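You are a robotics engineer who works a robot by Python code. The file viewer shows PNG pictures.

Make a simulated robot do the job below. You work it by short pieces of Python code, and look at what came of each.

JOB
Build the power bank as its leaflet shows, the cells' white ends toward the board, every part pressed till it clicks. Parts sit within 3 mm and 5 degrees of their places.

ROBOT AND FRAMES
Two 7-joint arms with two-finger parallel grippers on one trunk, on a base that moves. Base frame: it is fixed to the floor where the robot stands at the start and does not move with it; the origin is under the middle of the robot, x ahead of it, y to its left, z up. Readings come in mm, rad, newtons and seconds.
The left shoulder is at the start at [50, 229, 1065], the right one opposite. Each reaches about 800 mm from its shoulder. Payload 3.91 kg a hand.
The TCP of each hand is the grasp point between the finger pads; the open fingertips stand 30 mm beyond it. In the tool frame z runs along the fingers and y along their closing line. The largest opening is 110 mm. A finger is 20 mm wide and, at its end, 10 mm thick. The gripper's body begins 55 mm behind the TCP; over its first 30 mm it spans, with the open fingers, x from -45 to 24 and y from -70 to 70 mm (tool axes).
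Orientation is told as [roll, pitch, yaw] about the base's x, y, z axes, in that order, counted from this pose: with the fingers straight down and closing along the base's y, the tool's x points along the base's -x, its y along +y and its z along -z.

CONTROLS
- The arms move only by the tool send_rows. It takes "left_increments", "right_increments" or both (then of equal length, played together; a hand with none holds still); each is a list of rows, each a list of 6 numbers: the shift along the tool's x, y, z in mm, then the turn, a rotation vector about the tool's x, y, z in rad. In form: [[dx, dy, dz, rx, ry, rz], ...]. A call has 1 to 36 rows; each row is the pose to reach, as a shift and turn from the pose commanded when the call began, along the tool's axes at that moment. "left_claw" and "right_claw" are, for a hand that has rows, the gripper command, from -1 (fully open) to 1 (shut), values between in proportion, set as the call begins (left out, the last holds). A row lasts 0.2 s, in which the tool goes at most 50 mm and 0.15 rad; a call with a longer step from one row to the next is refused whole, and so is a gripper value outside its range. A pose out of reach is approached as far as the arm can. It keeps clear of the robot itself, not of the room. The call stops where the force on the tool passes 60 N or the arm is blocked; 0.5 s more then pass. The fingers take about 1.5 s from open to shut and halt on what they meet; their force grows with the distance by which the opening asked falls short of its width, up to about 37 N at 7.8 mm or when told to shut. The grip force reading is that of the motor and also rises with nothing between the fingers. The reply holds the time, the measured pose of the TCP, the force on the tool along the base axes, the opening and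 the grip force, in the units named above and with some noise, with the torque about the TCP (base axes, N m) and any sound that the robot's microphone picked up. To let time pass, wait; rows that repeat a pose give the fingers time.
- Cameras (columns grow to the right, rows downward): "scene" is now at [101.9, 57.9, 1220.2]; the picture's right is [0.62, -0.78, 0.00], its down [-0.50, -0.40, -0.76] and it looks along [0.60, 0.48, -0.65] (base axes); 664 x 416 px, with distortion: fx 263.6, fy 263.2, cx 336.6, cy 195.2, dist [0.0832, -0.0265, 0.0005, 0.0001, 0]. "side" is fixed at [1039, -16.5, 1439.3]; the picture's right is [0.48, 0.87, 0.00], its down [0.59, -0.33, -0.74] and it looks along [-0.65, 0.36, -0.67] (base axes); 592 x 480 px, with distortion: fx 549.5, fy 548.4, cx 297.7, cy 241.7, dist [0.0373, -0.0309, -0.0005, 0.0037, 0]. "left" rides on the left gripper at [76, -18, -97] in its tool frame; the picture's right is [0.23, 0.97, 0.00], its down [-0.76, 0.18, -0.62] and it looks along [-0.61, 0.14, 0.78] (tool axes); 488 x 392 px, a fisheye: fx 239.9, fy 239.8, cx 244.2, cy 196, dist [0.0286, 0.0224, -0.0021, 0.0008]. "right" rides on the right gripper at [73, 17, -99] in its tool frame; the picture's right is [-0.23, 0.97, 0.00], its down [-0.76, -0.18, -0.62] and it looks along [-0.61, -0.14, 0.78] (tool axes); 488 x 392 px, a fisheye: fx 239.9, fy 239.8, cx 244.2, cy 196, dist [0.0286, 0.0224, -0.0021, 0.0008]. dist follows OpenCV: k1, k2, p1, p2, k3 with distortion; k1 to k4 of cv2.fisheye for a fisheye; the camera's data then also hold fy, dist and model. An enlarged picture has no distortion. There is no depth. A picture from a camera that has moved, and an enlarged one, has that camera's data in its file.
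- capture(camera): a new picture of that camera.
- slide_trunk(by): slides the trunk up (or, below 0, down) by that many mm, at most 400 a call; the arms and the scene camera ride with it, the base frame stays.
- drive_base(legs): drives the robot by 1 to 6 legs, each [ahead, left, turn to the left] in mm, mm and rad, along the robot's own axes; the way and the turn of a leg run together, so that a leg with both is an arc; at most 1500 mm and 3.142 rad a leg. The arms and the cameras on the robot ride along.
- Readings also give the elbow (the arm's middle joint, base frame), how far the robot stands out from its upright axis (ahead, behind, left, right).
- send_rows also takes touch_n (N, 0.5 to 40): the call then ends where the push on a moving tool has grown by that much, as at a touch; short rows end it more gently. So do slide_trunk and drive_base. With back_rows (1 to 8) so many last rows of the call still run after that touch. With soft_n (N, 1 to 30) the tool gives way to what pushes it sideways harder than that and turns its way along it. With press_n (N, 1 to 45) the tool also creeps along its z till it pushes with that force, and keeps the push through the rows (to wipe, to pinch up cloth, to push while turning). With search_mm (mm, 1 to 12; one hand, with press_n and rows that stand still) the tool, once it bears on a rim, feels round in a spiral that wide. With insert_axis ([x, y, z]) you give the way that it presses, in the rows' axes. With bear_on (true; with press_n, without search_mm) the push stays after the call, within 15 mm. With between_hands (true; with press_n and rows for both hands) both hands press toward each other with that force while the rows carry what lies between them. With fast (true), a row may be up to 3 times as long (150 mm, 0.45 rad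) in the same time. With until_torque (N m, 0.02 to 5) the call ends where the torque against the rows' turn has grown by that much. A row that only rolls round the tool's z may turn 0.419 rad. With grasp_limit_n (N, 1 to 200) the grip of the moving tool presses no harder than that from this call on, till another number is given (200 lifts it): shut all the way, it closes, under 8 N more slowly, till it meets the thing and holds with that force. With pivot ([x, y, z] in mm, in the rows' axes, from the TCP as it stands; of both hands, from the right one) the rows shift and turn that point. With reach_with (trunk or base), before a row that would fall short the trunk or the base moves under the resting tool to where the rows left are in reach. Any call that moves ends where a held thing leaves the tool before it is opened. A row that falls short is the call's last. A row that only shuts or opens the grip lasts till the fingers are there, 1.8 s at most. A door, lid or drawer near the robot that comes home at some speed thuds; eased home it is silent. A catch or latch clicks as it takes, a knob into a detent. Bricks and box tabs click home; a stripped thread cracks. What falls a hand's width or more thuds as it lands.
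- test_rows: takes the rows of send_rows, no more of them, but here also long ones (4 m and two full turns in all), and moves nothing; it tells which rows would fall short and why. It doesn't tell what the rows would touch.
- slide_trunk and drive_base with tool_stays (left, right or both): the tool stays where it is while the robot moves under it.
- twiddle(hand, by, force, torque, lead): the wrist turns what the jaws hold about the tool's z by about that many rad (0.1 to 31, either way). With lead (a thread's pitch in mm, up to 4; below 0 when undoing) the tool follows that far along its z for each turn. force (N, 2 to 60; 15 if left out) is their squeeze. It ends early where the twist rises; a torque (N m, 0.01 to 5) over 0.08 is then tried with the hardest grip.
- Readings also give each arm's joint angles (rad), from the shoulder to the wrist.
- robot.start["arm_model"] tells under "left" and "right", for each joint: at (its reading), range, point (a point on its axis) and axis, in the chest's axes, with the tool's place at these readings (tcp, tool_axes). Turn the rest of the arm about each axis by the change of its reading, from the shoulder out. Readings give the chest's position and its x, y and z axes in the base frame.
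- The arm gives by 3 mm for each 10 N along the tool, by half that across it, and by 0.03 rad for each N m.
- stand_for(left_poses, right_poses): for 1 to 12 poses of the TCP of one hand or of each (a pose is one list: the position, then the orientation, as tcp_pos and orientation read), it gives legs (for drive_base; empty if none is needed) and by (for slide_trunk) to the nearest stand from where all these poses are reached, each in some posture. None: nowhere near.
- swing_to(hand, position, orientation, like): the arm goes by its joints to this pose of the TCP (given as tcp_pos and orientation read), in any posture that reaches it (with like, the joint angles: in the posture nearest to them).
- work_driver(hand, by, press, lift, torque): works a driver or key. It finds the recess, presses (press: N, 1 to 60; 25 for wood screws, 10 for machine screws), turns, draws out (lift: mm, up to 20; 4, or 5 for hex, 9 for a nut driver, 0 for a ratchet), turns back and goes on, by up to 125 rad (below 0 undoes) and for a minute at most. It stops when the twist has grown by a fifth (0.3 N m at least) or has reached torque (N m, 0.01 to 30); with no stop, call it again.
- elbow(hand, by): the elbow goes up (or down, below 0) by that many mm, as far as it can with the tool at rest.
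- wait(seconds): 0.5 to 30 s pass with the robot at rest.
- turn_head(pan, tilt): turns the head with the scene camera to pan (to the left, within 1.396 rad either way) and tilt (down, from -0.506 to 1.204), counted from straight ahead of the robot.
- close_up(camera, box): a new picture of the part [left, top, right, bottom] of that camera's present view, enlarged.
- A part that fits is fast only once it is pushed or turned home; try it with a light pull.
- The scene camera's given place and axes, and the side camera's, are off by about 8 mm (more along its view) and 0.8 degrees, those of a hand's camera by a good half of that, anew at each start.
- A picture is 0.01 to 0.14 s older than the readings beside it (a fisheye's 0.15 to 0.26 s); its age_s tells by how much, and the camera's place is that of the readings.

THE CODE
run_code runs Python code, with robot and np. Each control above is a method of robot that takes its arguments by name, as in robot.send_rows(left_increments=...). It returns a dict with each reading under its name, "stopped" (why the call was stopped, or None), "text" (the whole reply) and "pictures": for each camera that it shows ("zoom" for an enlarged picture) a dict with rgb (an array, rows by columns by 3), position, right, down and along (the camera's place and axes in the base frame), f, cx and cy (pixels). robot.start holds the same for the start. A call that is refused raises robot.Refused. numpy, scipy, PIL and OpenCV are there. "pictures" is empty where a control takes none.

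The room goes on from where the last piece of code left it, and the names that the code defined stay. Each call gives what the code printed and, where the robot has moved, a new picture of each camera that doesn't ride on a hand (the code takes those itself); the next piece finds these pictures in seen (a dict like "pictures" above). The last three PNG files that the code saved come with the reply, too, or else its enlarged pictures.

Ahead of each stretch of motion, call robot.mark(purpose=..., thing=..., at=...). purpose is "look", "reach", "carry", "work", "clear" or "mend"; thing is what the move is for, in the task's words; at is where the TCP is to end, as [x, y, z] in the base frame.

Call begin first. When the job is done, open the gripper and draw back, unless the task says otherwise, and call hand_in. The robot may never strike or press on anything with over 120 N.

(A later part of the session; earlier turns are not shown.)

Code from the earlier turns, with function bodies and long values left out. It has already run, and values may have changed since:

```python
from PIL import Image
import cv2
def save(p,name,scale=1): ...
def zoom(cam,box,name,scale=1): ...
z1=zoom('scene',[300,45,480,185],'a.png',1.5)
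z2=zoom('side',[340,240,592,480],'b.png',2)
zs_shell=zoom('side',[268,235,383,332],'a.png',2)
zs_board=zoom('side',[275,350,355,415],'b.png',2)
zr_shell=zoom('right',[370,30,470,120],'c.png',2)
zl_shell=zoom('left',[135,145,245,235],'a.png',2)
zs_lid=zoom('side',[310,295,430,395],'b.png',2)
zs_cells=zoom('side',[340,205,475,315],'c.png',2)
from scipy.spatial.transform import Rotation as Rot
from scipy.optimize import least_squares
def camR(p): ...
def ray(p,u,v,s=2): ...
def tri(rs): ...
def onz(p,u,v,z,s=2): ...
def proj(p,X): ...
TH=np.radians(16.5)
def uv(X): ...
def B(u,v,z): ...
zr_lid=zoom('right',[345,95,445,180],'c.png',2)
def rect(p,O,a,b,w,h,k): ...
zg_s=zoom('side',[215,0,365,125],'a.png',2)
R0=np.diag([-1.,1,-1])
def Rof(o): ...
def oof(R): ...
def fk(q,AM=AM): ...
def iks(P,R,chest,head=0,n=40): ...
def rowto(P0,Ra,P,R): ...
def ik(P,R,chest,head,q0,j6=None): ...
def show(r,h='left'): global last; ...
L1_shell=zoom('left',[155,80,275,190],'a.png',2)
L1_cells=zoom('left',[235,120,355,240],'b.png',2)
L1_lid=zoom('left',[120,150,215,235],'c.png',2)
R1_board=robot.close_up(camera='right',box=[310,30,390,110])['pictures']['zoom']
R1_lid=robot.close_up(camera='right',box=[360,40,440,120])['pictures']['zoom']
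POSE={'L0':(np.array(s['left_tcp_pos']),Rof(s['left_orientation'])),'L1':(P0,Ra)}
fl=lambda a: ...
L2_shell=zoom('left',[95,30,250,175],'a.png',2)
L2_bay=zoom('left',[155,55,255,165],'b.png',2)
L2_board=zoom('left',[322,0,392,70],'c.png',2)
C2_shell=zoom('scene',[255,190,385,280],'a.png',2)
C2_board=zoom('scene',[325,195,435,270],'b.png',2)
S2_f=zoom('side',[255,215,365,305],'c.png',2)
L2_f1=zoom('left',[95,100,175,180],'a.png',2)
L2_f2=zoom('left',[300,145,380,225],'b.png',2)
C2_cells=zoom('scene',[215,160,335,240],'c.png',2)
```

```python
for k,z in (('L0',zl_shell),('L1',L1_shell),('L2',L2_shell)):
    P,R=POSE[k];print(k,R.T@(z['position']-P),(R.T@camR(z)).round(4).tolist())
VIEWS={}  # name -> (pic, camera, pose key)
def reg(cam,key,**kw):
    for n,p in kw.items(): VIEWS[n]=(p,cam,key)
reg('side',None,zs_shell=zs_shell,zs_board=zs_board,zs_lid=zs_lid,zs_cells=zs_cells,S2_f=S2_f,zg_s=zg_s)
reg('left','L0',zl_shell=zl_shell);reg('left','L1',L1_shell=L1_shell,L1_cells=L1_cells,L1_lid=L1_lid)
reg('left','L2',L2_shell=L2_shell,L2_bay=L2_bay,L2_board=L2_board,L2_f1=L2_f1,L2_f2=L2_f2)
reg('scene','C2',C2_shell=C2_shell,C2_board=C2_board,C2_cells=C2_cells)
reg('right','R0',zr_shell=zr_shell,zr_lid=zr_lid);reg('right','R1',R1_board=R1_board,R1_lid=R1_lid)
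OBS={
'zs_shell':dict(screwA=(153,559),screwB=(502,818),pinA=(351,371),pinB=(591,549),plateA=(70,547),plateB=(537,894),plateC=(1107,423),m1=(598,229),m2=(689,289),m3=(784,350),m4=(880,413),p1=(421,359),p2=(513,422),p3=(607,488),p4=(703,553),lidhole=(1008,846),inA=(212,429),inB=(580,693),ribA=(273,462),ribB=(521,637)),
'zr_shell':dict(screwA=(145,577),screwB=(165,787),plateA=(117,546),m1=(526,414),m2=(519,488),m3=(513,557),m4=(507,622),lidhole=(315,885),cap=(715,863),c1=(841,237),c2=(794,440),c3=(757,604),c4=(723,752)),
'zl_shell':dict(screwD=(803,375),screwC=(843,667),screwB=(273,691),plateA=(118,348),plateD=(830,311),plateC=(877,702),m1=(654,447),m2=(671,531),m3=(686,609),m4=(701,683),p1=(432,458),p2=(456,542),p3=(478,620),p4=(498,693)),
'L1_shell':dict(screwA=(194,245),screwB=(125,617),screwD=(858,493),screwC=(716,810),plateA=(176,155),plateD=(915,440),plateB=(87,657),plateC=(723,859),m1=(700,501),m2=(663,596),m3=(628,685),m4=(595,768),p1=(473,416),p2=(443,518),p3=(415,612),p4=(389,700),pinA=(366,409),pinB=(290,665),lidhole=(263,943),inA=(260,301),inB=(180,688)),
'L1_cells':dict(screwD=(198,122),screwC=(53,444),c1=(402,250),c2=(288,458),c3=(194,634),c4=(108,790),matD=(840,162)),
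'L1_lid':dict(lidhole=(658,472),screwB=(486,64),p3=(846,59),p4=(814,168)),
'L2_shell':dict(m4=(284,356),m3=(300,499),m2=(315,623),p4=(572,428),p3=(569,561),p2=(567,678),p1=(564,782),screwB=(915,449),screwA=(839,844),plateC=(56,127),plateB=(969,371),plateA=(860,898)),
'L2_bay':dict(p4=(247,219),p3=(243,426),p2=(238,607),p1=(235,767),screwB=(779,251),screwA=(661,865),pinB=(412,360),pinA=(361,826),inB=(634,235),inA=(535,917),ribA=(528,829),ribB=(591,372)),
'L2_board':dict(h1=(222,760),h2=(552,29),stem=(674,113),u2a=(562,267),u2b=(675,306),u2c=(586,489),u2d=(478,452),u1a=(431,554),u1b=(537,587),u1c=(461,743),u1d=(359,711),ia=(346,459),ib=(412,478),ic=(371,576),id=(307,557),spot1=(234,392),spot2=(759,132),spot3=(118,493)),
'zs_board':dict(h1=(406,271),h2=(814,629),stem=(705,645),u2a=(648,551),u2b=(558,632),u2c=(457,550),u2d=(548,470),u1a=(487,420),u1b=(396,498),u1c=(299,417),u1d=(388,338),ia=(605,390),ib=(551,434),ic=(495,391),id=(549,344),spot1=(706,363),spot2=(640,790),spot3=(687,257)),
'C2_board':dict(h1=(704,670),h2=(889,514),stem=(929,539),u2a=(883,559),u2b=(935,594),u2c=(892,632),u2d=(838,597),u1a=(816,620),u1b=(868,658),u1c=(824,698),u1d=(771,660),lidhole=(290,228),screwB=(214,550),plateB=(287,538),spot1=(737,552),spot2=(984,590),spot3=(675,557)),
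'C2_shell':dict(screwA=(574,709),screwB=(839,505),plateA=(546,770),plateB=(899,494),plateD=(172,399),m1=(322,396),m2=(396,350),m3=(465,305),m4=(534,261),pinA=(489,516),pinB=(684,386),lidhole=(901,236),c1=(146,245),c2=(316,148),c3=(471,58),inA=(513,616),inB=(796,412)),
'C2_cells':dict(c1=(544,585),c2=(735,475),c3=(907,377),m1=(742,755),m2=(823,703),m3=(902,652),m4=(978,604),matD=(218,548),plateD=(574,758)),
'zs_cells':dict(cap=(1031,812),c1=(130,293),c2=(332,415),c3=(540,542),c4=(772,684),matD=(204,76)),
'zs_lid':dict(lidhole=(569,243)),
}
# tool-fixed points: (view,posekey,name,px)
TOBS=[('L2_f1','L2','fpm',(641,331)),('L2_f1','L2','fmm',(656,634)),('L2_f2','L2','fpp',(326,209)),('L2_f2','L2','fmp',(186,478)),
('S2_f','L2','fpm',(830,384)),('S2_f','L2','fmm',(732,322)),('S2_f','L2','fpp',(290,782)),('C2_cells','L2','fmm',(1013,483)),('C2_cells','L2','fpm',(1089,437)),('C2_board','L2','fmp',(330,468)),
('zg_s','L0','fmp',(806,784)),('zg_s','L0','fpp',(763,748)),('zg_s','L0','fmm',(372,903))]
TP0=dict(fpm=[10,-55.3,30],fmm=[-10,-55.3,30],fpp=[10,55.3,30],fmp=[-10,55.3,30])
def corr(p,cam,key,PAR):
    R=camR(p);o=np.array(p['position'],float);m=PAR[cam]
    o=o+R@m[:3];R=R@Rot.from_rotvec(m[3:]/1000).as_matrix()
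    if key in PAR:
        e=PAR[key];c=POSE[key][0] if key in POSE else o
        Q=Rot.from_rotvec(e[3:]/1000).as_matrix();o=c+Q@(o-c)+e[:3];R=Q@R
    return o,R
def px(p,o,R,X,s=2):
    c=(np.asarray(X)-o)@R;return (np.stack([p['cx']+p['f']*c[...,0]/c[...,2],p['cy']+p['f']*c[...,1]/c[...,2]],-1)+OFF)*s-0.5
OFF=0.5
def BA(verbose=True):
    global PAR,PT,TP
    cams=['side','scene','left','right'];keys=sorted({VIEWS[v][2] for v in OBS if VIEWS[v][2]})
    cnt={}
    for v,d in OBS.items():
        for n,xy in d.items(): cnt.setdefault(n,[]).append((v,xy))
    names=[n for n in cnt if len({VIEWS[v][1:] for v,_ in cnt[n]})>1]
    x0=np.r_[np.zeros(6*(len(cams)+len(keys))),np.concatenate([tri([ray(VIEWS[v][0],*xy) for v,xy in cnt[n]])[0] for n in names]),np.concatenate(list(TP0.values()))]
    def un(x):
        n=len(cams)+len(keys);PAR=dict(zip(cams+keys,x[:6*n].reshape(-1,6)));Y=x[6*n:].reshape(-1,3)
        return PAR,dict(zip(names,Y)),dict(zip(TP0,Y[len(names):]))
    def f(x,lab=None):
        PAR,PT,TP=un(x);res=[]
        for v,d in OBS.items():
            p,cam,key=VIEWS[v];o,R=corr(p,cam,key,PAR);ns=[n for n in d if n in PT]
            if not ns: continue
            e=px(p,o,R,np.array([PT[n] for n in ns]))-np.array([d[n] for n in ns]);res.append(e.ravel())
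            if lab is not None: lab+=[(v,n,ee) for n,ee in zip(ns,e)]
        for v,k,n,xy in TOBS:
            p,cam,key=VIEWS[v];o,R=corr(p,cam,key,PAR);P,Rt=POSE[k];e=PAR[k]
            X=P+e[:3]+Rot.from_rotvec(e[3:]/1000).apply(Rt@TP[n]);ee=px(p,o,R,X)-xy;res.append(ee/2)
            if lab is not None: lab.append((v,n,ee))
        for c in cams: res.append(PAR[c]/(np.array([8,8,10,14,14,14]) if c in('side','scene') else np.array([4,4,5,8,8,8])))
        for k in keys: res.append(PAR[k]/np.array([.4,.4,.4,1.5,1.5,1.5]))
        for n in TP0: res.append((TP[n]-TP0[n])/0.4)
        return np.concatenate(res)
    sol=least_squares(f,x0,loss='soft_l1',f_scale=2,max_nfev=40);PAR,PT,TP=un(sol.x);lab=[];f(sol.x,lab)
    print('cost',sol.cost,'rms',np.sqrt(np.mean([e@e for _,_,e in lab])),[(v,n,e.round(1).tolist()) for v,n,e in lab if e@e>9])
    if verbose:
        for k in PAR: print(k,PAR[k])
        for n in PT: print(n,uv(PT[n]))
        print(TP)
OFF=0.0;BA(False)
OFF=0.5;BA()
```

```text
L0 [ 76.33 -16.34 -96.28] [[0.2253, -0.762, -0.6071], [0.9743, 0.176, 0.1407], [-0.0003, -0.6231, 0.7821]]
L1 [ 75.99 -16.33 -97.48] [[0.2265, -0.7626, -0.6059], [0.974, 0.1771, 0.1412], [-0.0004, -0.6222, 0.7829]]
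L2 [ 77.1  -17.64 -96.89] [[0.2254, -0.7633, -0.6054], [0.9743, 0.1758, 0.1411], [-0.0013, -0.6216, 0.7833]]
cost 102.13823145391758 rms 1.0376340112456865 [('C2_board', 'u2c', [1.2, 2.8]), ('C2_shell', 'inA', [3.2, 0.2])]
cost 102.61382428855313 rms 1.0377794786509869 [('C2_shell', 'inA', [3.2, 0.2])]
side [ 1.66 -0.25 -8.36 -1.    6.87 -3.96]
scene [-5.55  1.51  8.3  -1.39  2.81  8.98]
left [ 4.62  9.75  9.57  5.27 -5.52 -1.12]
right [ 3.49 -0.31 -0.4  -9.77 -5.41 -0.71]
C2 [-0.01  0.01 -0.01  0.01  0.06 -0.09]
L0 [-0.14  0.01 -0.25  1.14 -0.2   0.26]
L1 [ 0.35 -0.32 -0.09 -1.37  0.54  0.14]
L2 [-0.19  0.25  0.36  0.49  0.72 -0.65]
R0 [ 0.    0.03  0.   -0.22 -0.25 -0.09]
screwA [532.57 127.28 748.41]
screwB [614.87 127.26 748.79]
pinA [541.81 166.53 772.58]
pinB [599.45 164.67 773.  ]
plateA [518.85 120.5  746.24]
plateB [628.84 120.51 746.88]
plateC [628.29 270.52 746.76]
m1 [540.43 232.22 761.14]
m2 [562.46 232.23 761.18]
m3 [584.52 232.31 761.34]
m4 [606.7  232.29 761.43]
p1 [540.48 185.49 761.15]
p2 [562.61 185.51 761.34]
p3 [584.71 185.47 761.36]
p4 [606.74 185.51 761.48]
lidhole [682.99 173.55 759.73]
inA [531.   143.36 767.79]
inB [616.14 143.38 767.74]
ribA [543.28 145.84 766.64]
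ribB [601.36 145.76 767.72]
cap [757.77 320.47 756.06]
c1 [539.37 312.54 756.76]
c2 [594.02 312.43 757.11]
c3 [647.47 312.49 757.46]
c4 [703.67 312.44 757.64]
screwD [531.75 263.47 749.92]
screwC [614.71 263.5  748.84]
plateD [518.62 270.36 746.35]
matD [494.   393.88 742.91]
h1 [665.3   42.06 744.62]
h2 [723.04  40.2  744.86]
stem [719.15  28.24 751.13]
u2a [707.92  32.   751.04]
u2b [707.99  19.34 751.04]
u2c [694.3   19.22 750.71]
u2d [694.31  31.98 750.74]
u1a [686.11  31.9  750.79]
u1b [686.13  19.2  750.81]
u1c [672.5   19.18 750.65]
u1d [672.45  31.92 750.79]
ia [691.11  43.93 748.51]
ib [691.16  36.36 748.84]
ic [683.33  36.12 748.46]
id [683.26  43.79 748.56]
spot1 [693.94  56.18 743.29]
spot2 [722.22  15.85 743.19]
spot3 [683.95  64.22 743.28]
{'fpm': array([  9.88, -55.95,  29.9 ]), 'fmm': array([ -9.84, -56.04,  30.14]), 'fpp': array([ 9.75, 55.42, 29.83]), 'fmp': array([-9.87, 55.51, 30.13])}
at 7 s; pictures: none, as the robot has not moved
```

```python
from scipy.interpolate import BSpline
RT=Rot.from_euler('z',TH).as_matrix()
def Ry(yaw,tu=0,tv=0): return RT@Rot.from_rotvec(np.radians([tu,tv,0])).as_matrix()@Rot.from_euler('z',yaw,degrees=True).as_matrix()@R0
CMD=np.array([590,120,885,180,0,0.])  # u,v,z,yaw,tilt about u,tilt about v
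def PR(c): return B(*c[:3]),Ry(*c[3:])
def claw(g): return float(np.clip(1-g/55,-1,1))
def full(w,prev): return np.r_[w,prev[len(w):]].astype(float)
def plan(*wps,step=36,rstep=0.125,n=None):
    P=[CMD]
    for w in wps: P.append(full(w,P[-1]))
    P=np.array(P);k=min(2,len(P)-1);kn=np.r_[[0]*k,np.linspace(0,1,len(P)-k+1),[1]*k]
    S=BSpline(kn,P,k)(np.linspace(0,1,400));d=np.diff(S,axis=0)
    c=np.r_[0,np.cumsum(np.maximum(np.linalg.norm(d[:,:3],axis=1)/step,np.radians(np.linalg.norm(d[:,3:],axis=1))/rstep)+1e-9)]
    if n is None: n=max(2,int(np.ceil(c[-1]+2)))
    w=np.array([min(1,(i+.7)/2.6,(n-i-.3)/2.6) for i in range(n)]);t=np.cumsum(w)/w.sum()*c[-1]
    return np.stack([np.interp(t,c,S[:,j]) for j in range(6)],1)
def rows_of(S): return [rowto(*PR(CMD),*PR(c)) for c in S]
def run(S,gap=None,**kw):
    global CMD
    if gap is not None: kw['left_claw']=claw(gap)
    r=robot.send_rows(left_increments=rows_of(S),**kw);CMD=np.array(S[-1],float);show(r);return r
def go(*wps,gap=None,step=36,n=None,**kw): return run(plan(*wps,step=step,n=n),gap,**kw)
def mark(purpose,thing,c): robot.mark(purpose=purpose,thing=thing,at=fl(B(*c[:3])))
def cpic(p,cam):
    o,R=corr(p,cam,None,PAR);q=dict(p);q.update(position=o,right=R[:,0],down=R[:,1],along=R[:,2],raw=p,cam=cam);return q
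def look(cam,c,half,name=None):
    p=cpic(robot.capture(camera=cam)['pictures'][cam],cam);X=B(*c);m=proj(p,X);H,W=p['rgb'].shape[:2]
    h=max(np.abs(proj(p,X+half*p['right'])-m).max(),W/12);hv=h*(1 if cam in('left','right') else H/W)
    m=np.clip(m,[h,hv],[W-h,H-hv])
    z=cpic(robot.close_up(camera=cam,box=[int(round(a)) for a in (m[0]-h,m[1]-hv,m[0]+h,m[1]+hv)])['pictures']['zoom'],cam)
    if name: save(z,name,2)
    return z
def draw(z,pts,name):
    im=np.array(Image.fromarray(z['rgb']).resize((z['rgb'].shape[1]*2,z['rgb'].shape[0]*2),Image.LANCZOS))
    for X in pts:
        m=(proj(z,X)+.5)*2-.5
        if np.abs(m).max()<5000: cv2.circle(im,tuple(int(round(a*8)) for a in m),20,(0,255,255),-1,cv2.LINE_AA,3)
    Image.fromarray(im).save(name)
S=plan((690,35,860),(702.6,25.6,793));print(S[:,:3]);t=robot.test_rows(left_increments=rows_of(S))['text'];print(t)
if 'short' not in t or 'no row' in t.lower():
    mark('reach','board',(702.6,25.6,776.5));r=run(S,gap=26)
    a=look('left',(700,28,752),45);draw(a,[PT[k] for k in ('h1','h2','stem','u2a','u2b','u2c','u2d','ia','ib')],'a.png')
    b=look('side',(700,28,758),45,'b.png')
```

```text
[[596.29 114.65 883.36]
 [611.49 101.75 878.81]
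 [634.37  82.37 869.95]
 [656.44  63.74 858.01]
 [676.82  46.65 841.65]
 [693.48  32.86 819.23]
 [700.72  27.04 801.08]
 [702.6   25.6  793.  ]]
every row is in reach
t 9.1 stop None | tcp [702.13  24.7  793.  ] o [  -0.06   -0.34 -179.79] F [ 0.1  0.7 -0.6] M [-0.01, -0.02, -0.01] gap 26.4 0.1
   q [1.075, 0.67, -1.148, 1.682, -1.939, 1.707, 0.768] elbow [478.2  219.73 951.3 ] chest [309.8, -141.2, 1066.0]
   left joints allow a turn about the tool's z of : [3.84, -2.443]
at 9 s; pictures: scene, side, a.png, b.png
```

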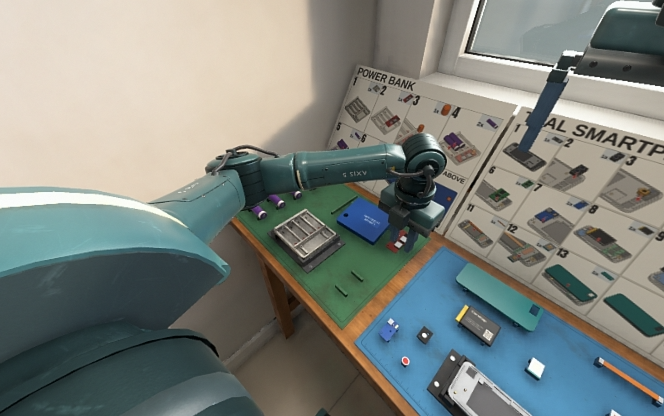

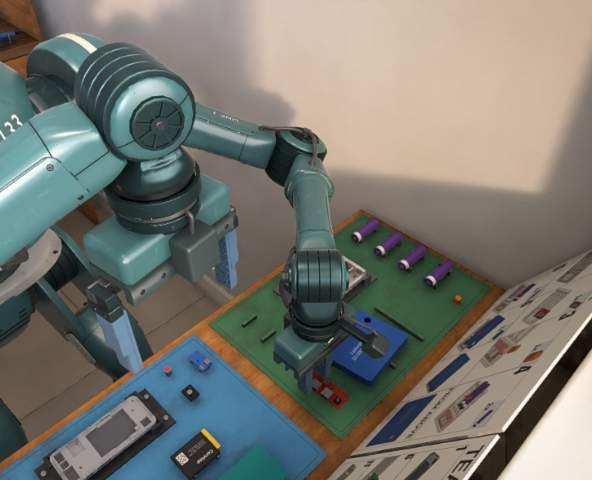

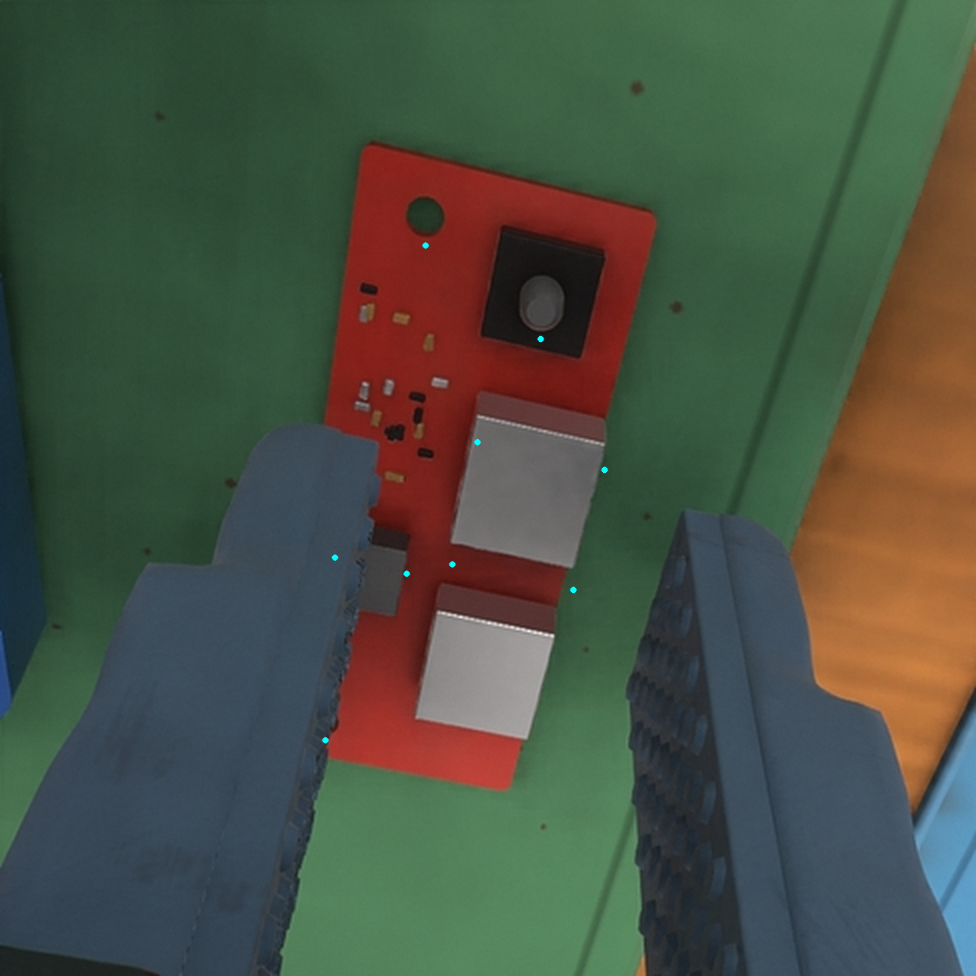

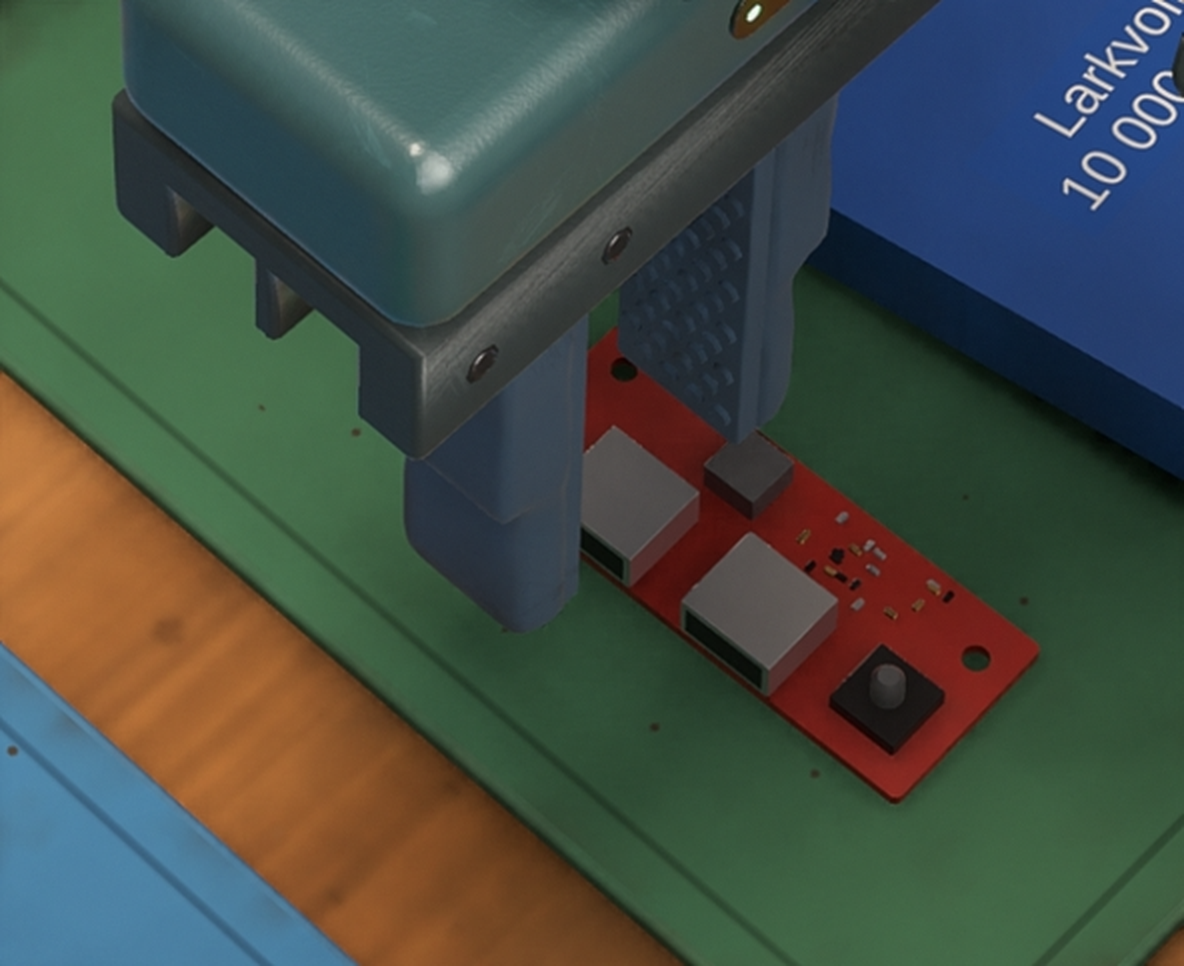

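```python
print(a['raw']['position'],a['raw']['along'].tolist(),a['age_s'])
a=look('left',(700,28,752),45);draw(a,[PT[k] for k in ('h1','h2','stem','u2a','u2b','u2c','u2d','ia','ib')],'a.png')
print(a['raw']['position'],a['raw']['along'].tolist(),a['age_s'])
def tips(P,R,g): return [P+R@[x,y*(g/2+.6),30] for x in(-9.85,9.85) for y in(-1,1)]
P,R=np.array(last['left_tcp_pos']),Rof(last['left_orientation'])
print(R.T@(a['raw']['position']-P),(R.T@camR(a['raw'])).round(4).tolist())
b=look('side',(700,28,758),45);draw(b,[PT[k] for k in ('h1','h2','stem','u2a','u2b')]+tips(P,R,26.4),'b.png')
c=look('scene',(700,28,758),45);draw(c,[PT[k] for k in ('h1','h2','stem','u2a','u2b','u1c')]+tips(P,R,26.4),'c.png')
```

```text
[734.6 263.7 889.6] [-0.5445, -0.309, -0.7798] 0.176
[734.6 263.7 889.6] [-0.5445, -0.309, -0.7798] 0.176
[ 76.6  -19.32 -97.04] [[0.2247, -0.7634, -0.6056], [0.9744, 0.1756, 0.1402], [-0.0006, -0.6216, 0.7833]]
at 9 s; pictures: a.png, b.png, c.png
```

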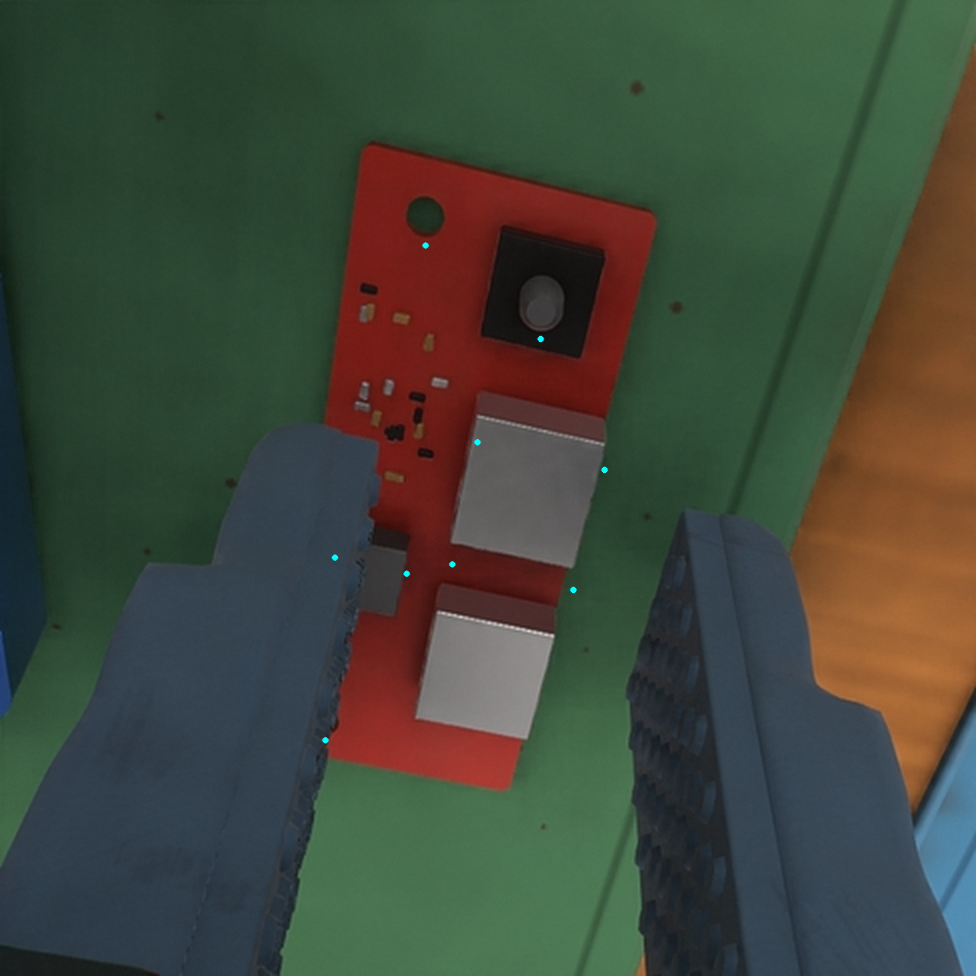

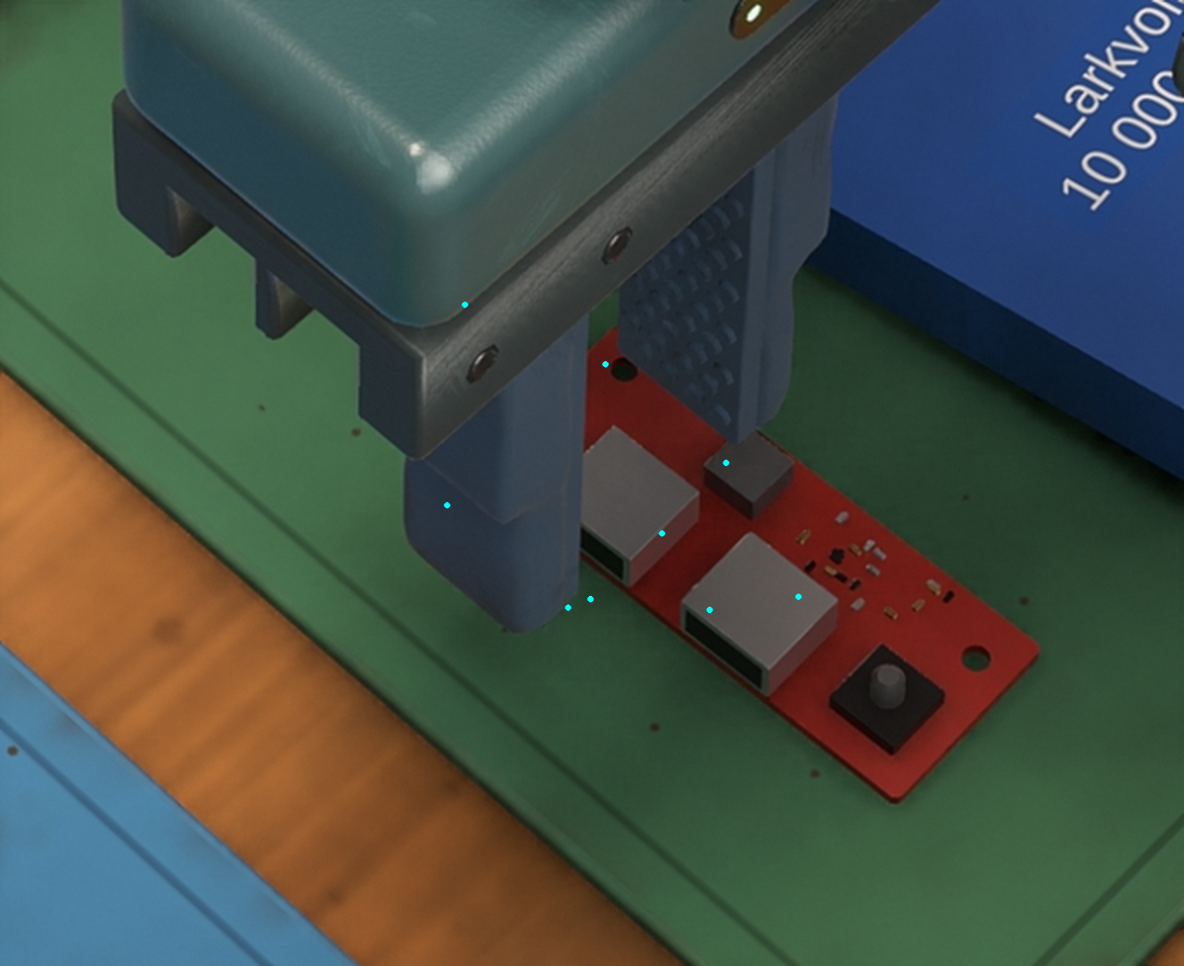

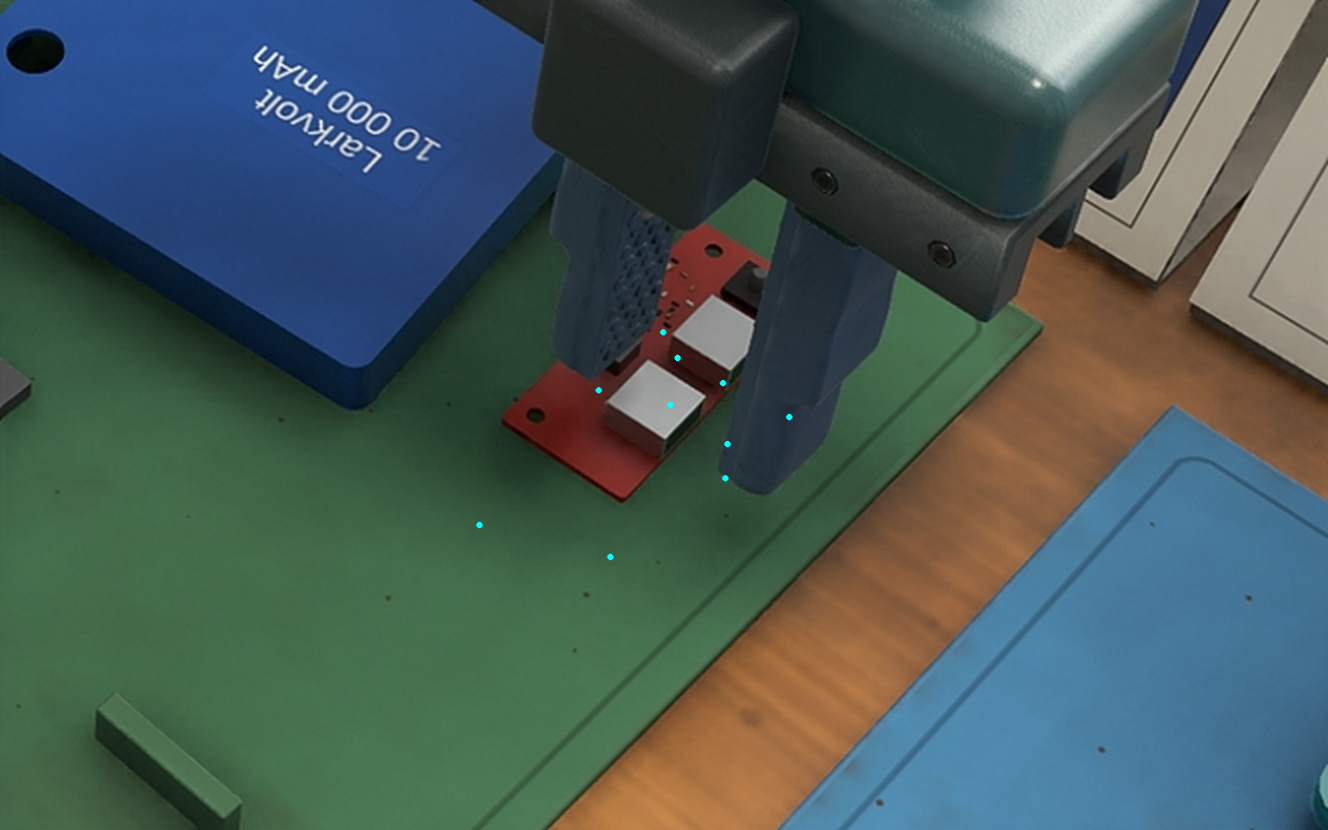

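```python
zsb=cpic(zs_board,'side')
sp=[onz(zsb,x,y,743.2) for x,y in [(1021,508),(1093,635),(640,790),(837,847),(976,832),(456,670),(346,547),(157,398),(706,363),(687,257),(259,135)]]
for X in sp: print(uv(X),(proj(a,X)*2).round(),(proj(b,X)*2).round(),(proj(c,X)*2).round())
print('h2 side',uv(onz(b,976,657,744.8)),'scene',uv(onz(c,714,250,744.8)),'hand',uv(onz(a,425,215,744.8)))
print('h1 side',uv(onz(b,624,370,744.8)),'scene',uv(onz(c,536,414,744.8)))
for xy in [(637,88),(677,307),(647,517),(586,650),(543,827),(231,483),(147,551),(159,117)]: print(xy,uv(onz(a,*xy,743.2)))
print(b['age_s'],c['age_s'],last['text'])
```

```text
[727.78  65.8  743.2 ] [154. 118.] [966. 497.] [582. 276.]
[742.31  59.82 743.2 ] [236. -47.] [1024.  600.] [652. 254.]
[722.22  15.86 743.2 ] [673. 307.] [655. 727.] [780. 438.]
[739.92  24.68 743.2 ] [632.  88.] [815. 773.] [795. 360.]
[748.39  35.32 743.2 ] [535. -52.] [929. 761.] [774. 306.]
[700.39  12.88 743.2 ] [644. 517.] [505. 629.] [725. 514.]
[683.    15.23 743.2 ] [584. 651.] [415. 529.] [657. 561.]
[657.33  14.21 743.2 ] [543. 828.] [261. 407.] [574. 648.]
[693.92  56.23 743.2 ] [227. 485.] [709. 379.] [514. 398.]
[683.92  64.28 743.2 ] [143. 553.] [693. 292.] [447. 403.]
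[642.14  44.11 743.2 ] [286. 877.] [344. 193.] [387. 596.]
h2 side [743.73  49.01 744.8 ] scene [750.74  51.41 744.8 ] hand [725.65  40.67 744.8 ]
h1 side [686.19  48.93 744.8 ] scene [692.83  50.49 744.8 ]
(637, 88) [740.04  24.26 743.2 ]
(677, 307) [722.36  15.56 743.2 ]
(647, 517) [700.46  12.63 743.2 ]
(586, 650) [683.21  15.07 743.2 ]
(543, 827) [657.56  14.27 743.2 ]
(231, 483) [694.25  55.87 743.2 ]
(147, 551) [684.31  63.97 743.2 ]
(159, 117) [728.03  65.39 743.2 ]
0.047 0.024 clock: 9.1
left_tcp_pos: [666.2, 223.1, 793.0]
left_orientation: [-0.001, -0.006, -2.85]
left_force: [-0.1, 0.7, -0.6]
left_moment: [-0.01, -0.02, -0.01]
left_finger_gap: 26.4
left_finger_force: 0.1
left_joint angles: [1.075, 0.67, -1.148, 1.682, -1.939, 1.707, 0.768]
left_elbow: [396.1, 346.5, 951.3]
right_tcp_pos: [716.7, 49.8, 1083.3]
right_orientation: [0.0, 0.0, 0.431]
right_force: [0.6, 0.3, -0.5]
right_moment: [0.01, 0.02, 0.0]
right_finger_gap: 109.9
right_finger_force: 0.0
right_joint angles: [1.861, 0.138, -1.276, 1.318, -1.36, 1.957, -1.878]
right_elbow: [730.8, -226.5, 1159.4]
left joints allow a turn about the tool's z of: [3.84, -2.443]
trunk travel left (down, up): [-285.0, 218.0]
robot x, y, heading: [312.3, -141.0, 0.43]
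stands out: [578.0, 295.0, 479.0, 320.0]
chest position: [309.8, -141.2, 1066.0]
chest axes: [[0.9093, 0.4161, 0.0], [-0.4161, 0.9093, 0.0], [0.0, 0.0, 1.0]]
head pan, tilt: [0.674, 0.702]
at 9 s; pictures: none, as the robot has not moved
```

```python
r=robot.wait(seconds=1.0);show(r)
a=look('left',(720,40,748),60,'a.png')
b=look('side',(720,50,750),55,'b.png')
c=look('scene',(720,50,750),55,'c.png')
```

```text
t 10.2 stop None | tcp [701.91  24.66 793.3 ] o [   0.06   -0.23 -179.91] F [-0.02  0.63  0.2 ] M [0.03, 0.02, 0.0] gap 26.4 0.1
   q [1.075, 0.67, -1.147, 1.686, -1.939, 1.707, 0.768] elbow [477.23 216.47 953.8 ] chest [309.8, -141.2, 1066.0]
   left_mean force : [-0.06, -0.09, 0.46]
   right_mean force : [0.24, -0.05, 0.13]
at 10 s; pictures: scene, side, a.png, b.png, c.png
```

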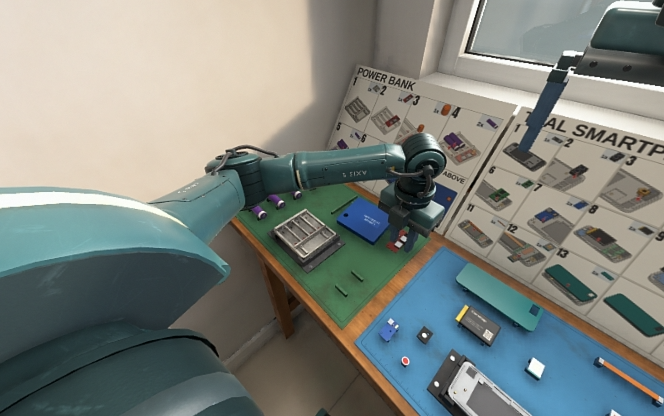

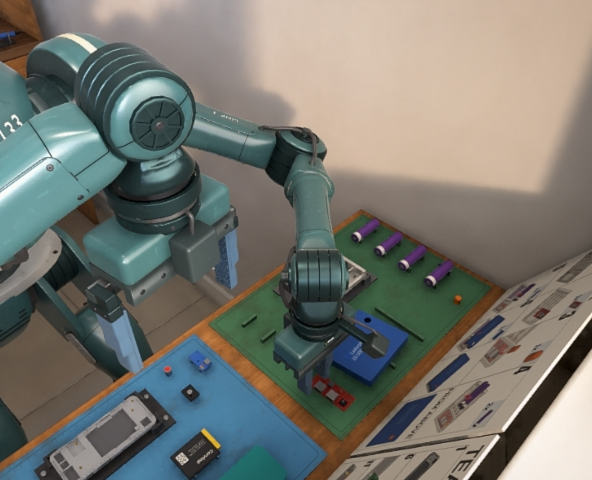

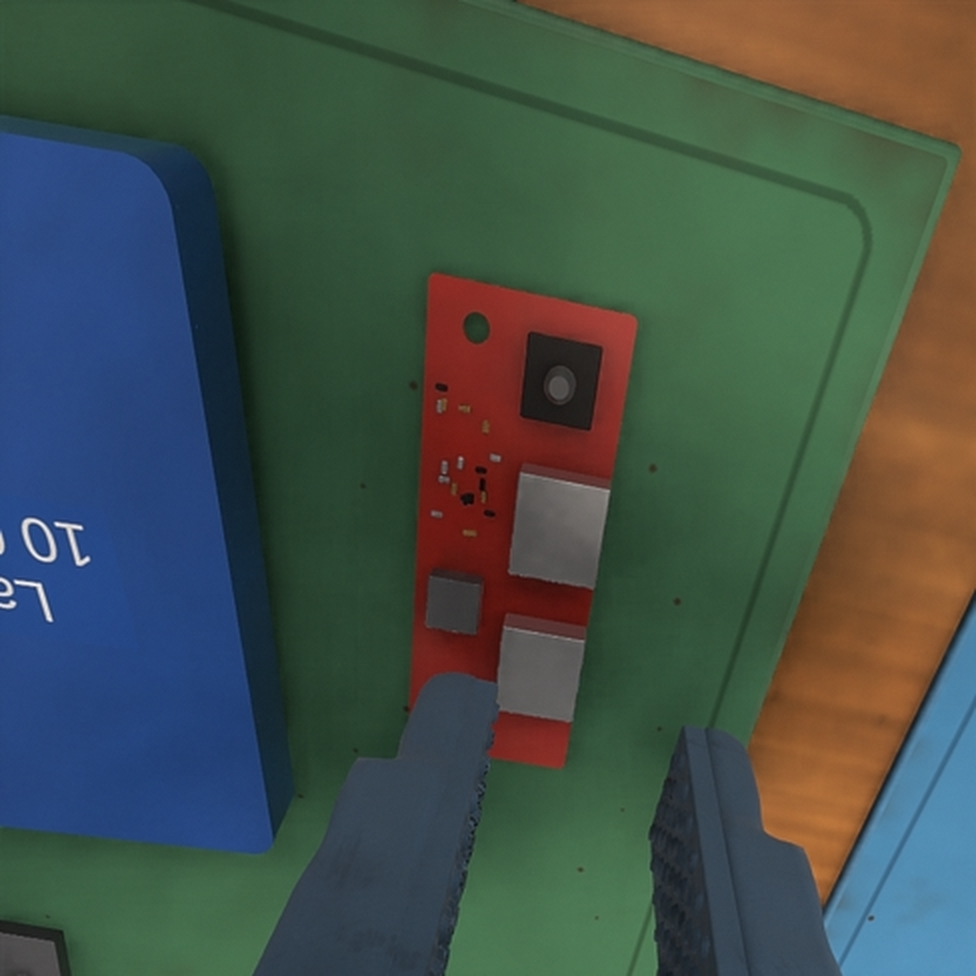

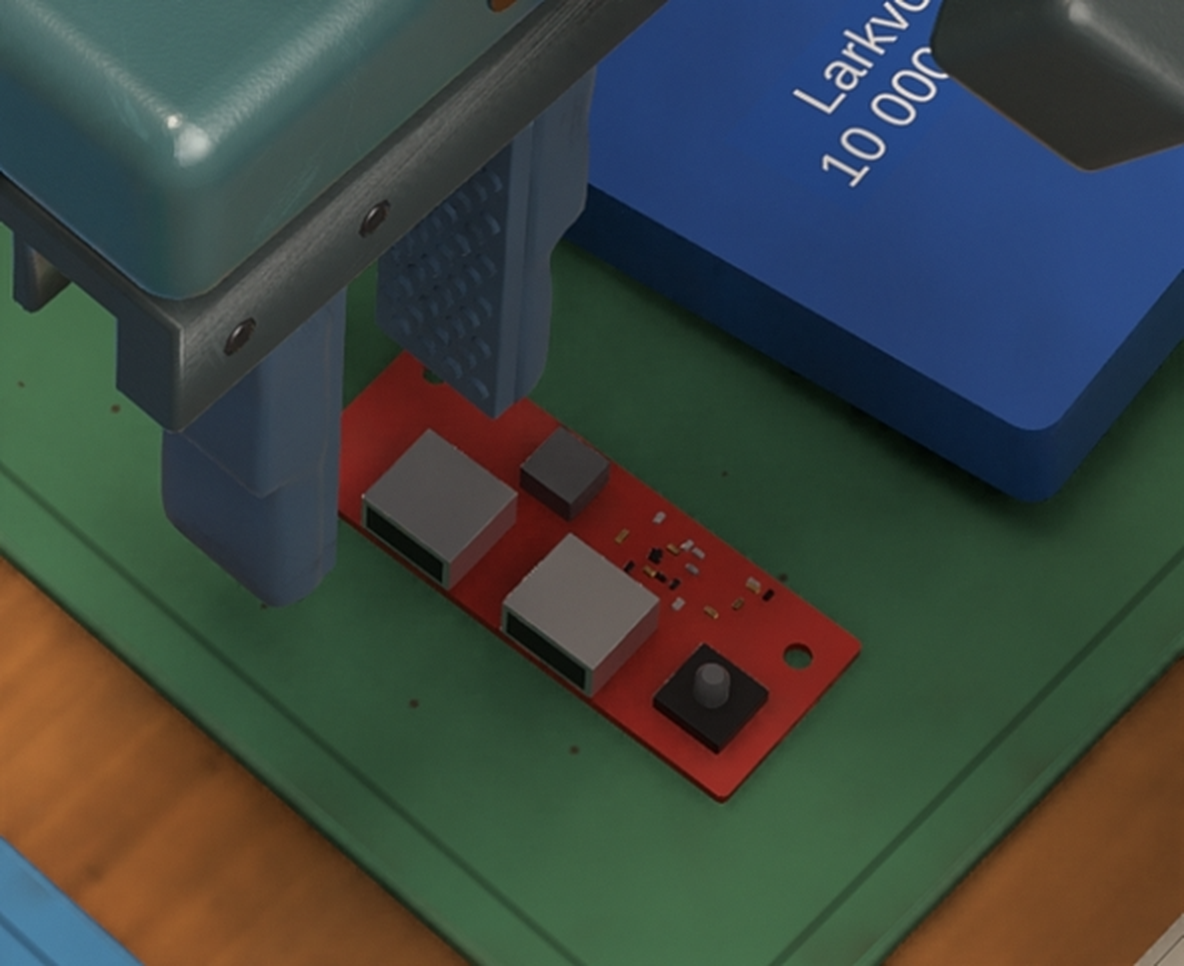

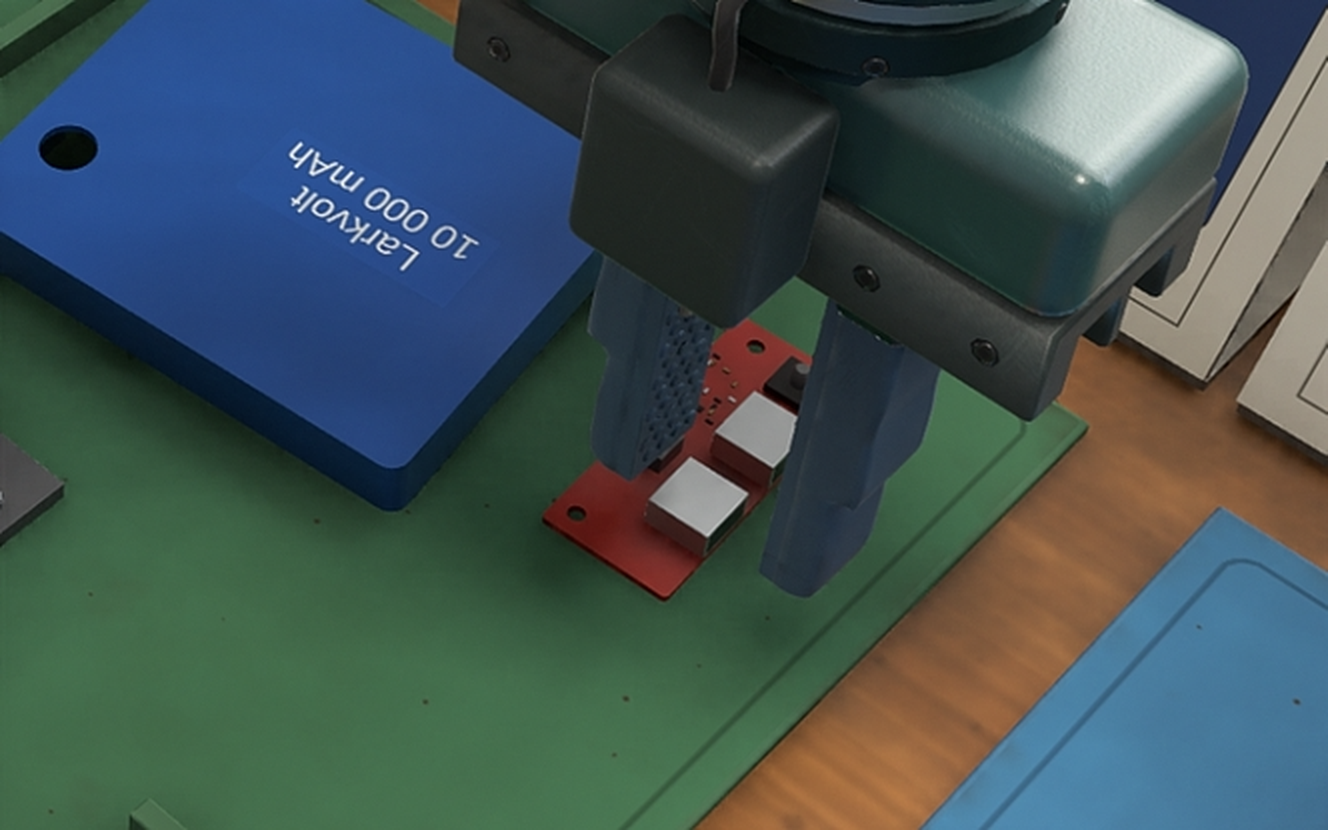

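```python
BM={k:uv(PT[k])-np.array([701.15,25.63,744.75]) for k in ('h1','h2','stem','u2a','u2b','u2c','u2d','u1a','u1b','u1c','u1d','ia','ib','ic','id')}
def fitpose(model,obs,x0,flat=False):
    def W(x,m): return RT@(Rot.from_rotvec(np.radians([x[4],x[5],0])).apply(Rot.from_euler('z',x[3],degrees=True).apply(m))+x[:3])
    def f(x): return np.r_[np.concatenate([(proj(z,W(x,model[n]))+.5)*2-.5-xy for z,d in obs for n,xy in d.items()]),x[4:]*(100 if flat else 0.1)]
    s=least_squares(f,np.array(x0,float));print('pose',s.x,'rms',np.sqrt(np.mean(s.fun**2)).round(2));return s.x
oa=(a,dict(h2=(476,327),stem=(559,388),u2a=(519,473),u2b=(610,489),u2c=(596,589),u2d=(509,574),u1a=(504,626),u1b=(585,641),u1c=(573,721)))
ob=(b,dict(h2=(797,655),stem=(713,673),u2a=(660,603),u2b=(593,671),u2c=(502,603),u2d=(570,534),u1a=(517,494),u1b=(449,561),u1c=(361,495),u1d=(430,429)))
oc=(c,dict(h1=(576,513),h2=(756,346),u1a=(691,457),u1b=(748,496),u1c=(706,538),u1d=(647,498),u2a=(756,391),u2d=(715,431)))
for o in (oa,ob,oc): print([ (n,uv(onz(o[0],*xy,744.75+BM[n][2]))[:2].round(1).tolist()) for n,xy in o[1].items()])
xb=fitpose(BM,[oa,ob,oc],[728,36,745,2,0,0],True)
print('leaflet foot',uv(onz(c,1200,385,741.7)),uv(onz(c,1240,407,741.7)))
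X,e=tri([ray(cpic(z2,'side'),792,765),ray(cpic(z1,'scene'),857,104,1.5)]);print('leaf top',uv(X),e)
d=look('side',(790,45,900),60,'a.png')
```

```text
[('h2', [751.2, 52.0]), ('stem', [747.7, 39.8]), ('u2a', [736.5, 43.2]), ('u2b', [737.3, 30.4]), ('u2c', [723.4, 29.3]), ('u2d', [722.6, 42.4]), ('u1a', [714.8, 41.9]), ('u1b', [715.3, 29.3]), ('u1c', [701.7, 28.4])]
[('h2', [750.9, 52.0]), ('stem', [747.6, 39.9]), ('u2a', [736.9, 42.6]), ('u2b', [737.3, 30.2]), ('u2c', [723.4, 29.5]), ('u2d', [722.9, 42.3]), ('u1a', [714.6, 41.9]), ('u1b', [715.1, 29.3]), ('u1c', [701.3, 28.6]), ('u1d', [701.0, 41.2])]
[('h1', [693.3, 50.8]), ('h2', [751.3, 51.8]), ('u1a', [714.7, 41.5]), ('u1b', [714.7, 28.7]), ('u1c', [701.3, 28.3]), ('u1d', [701.0, 41.3]), ('u2a', [736.5, 42.5]), ('u2d', [723.1, 42.2])]
pose [729.96  36.26 744.71   2.73   0.     0.  ] rms 1.23
leaflet foot [807.4  -12.55 741.7 ] [807.89 -20.76 741.7 ]
leaf top [ 954.69  -14.5  1005.92] [0.9, 0.9]
at 10 s; pictures: a.png
```

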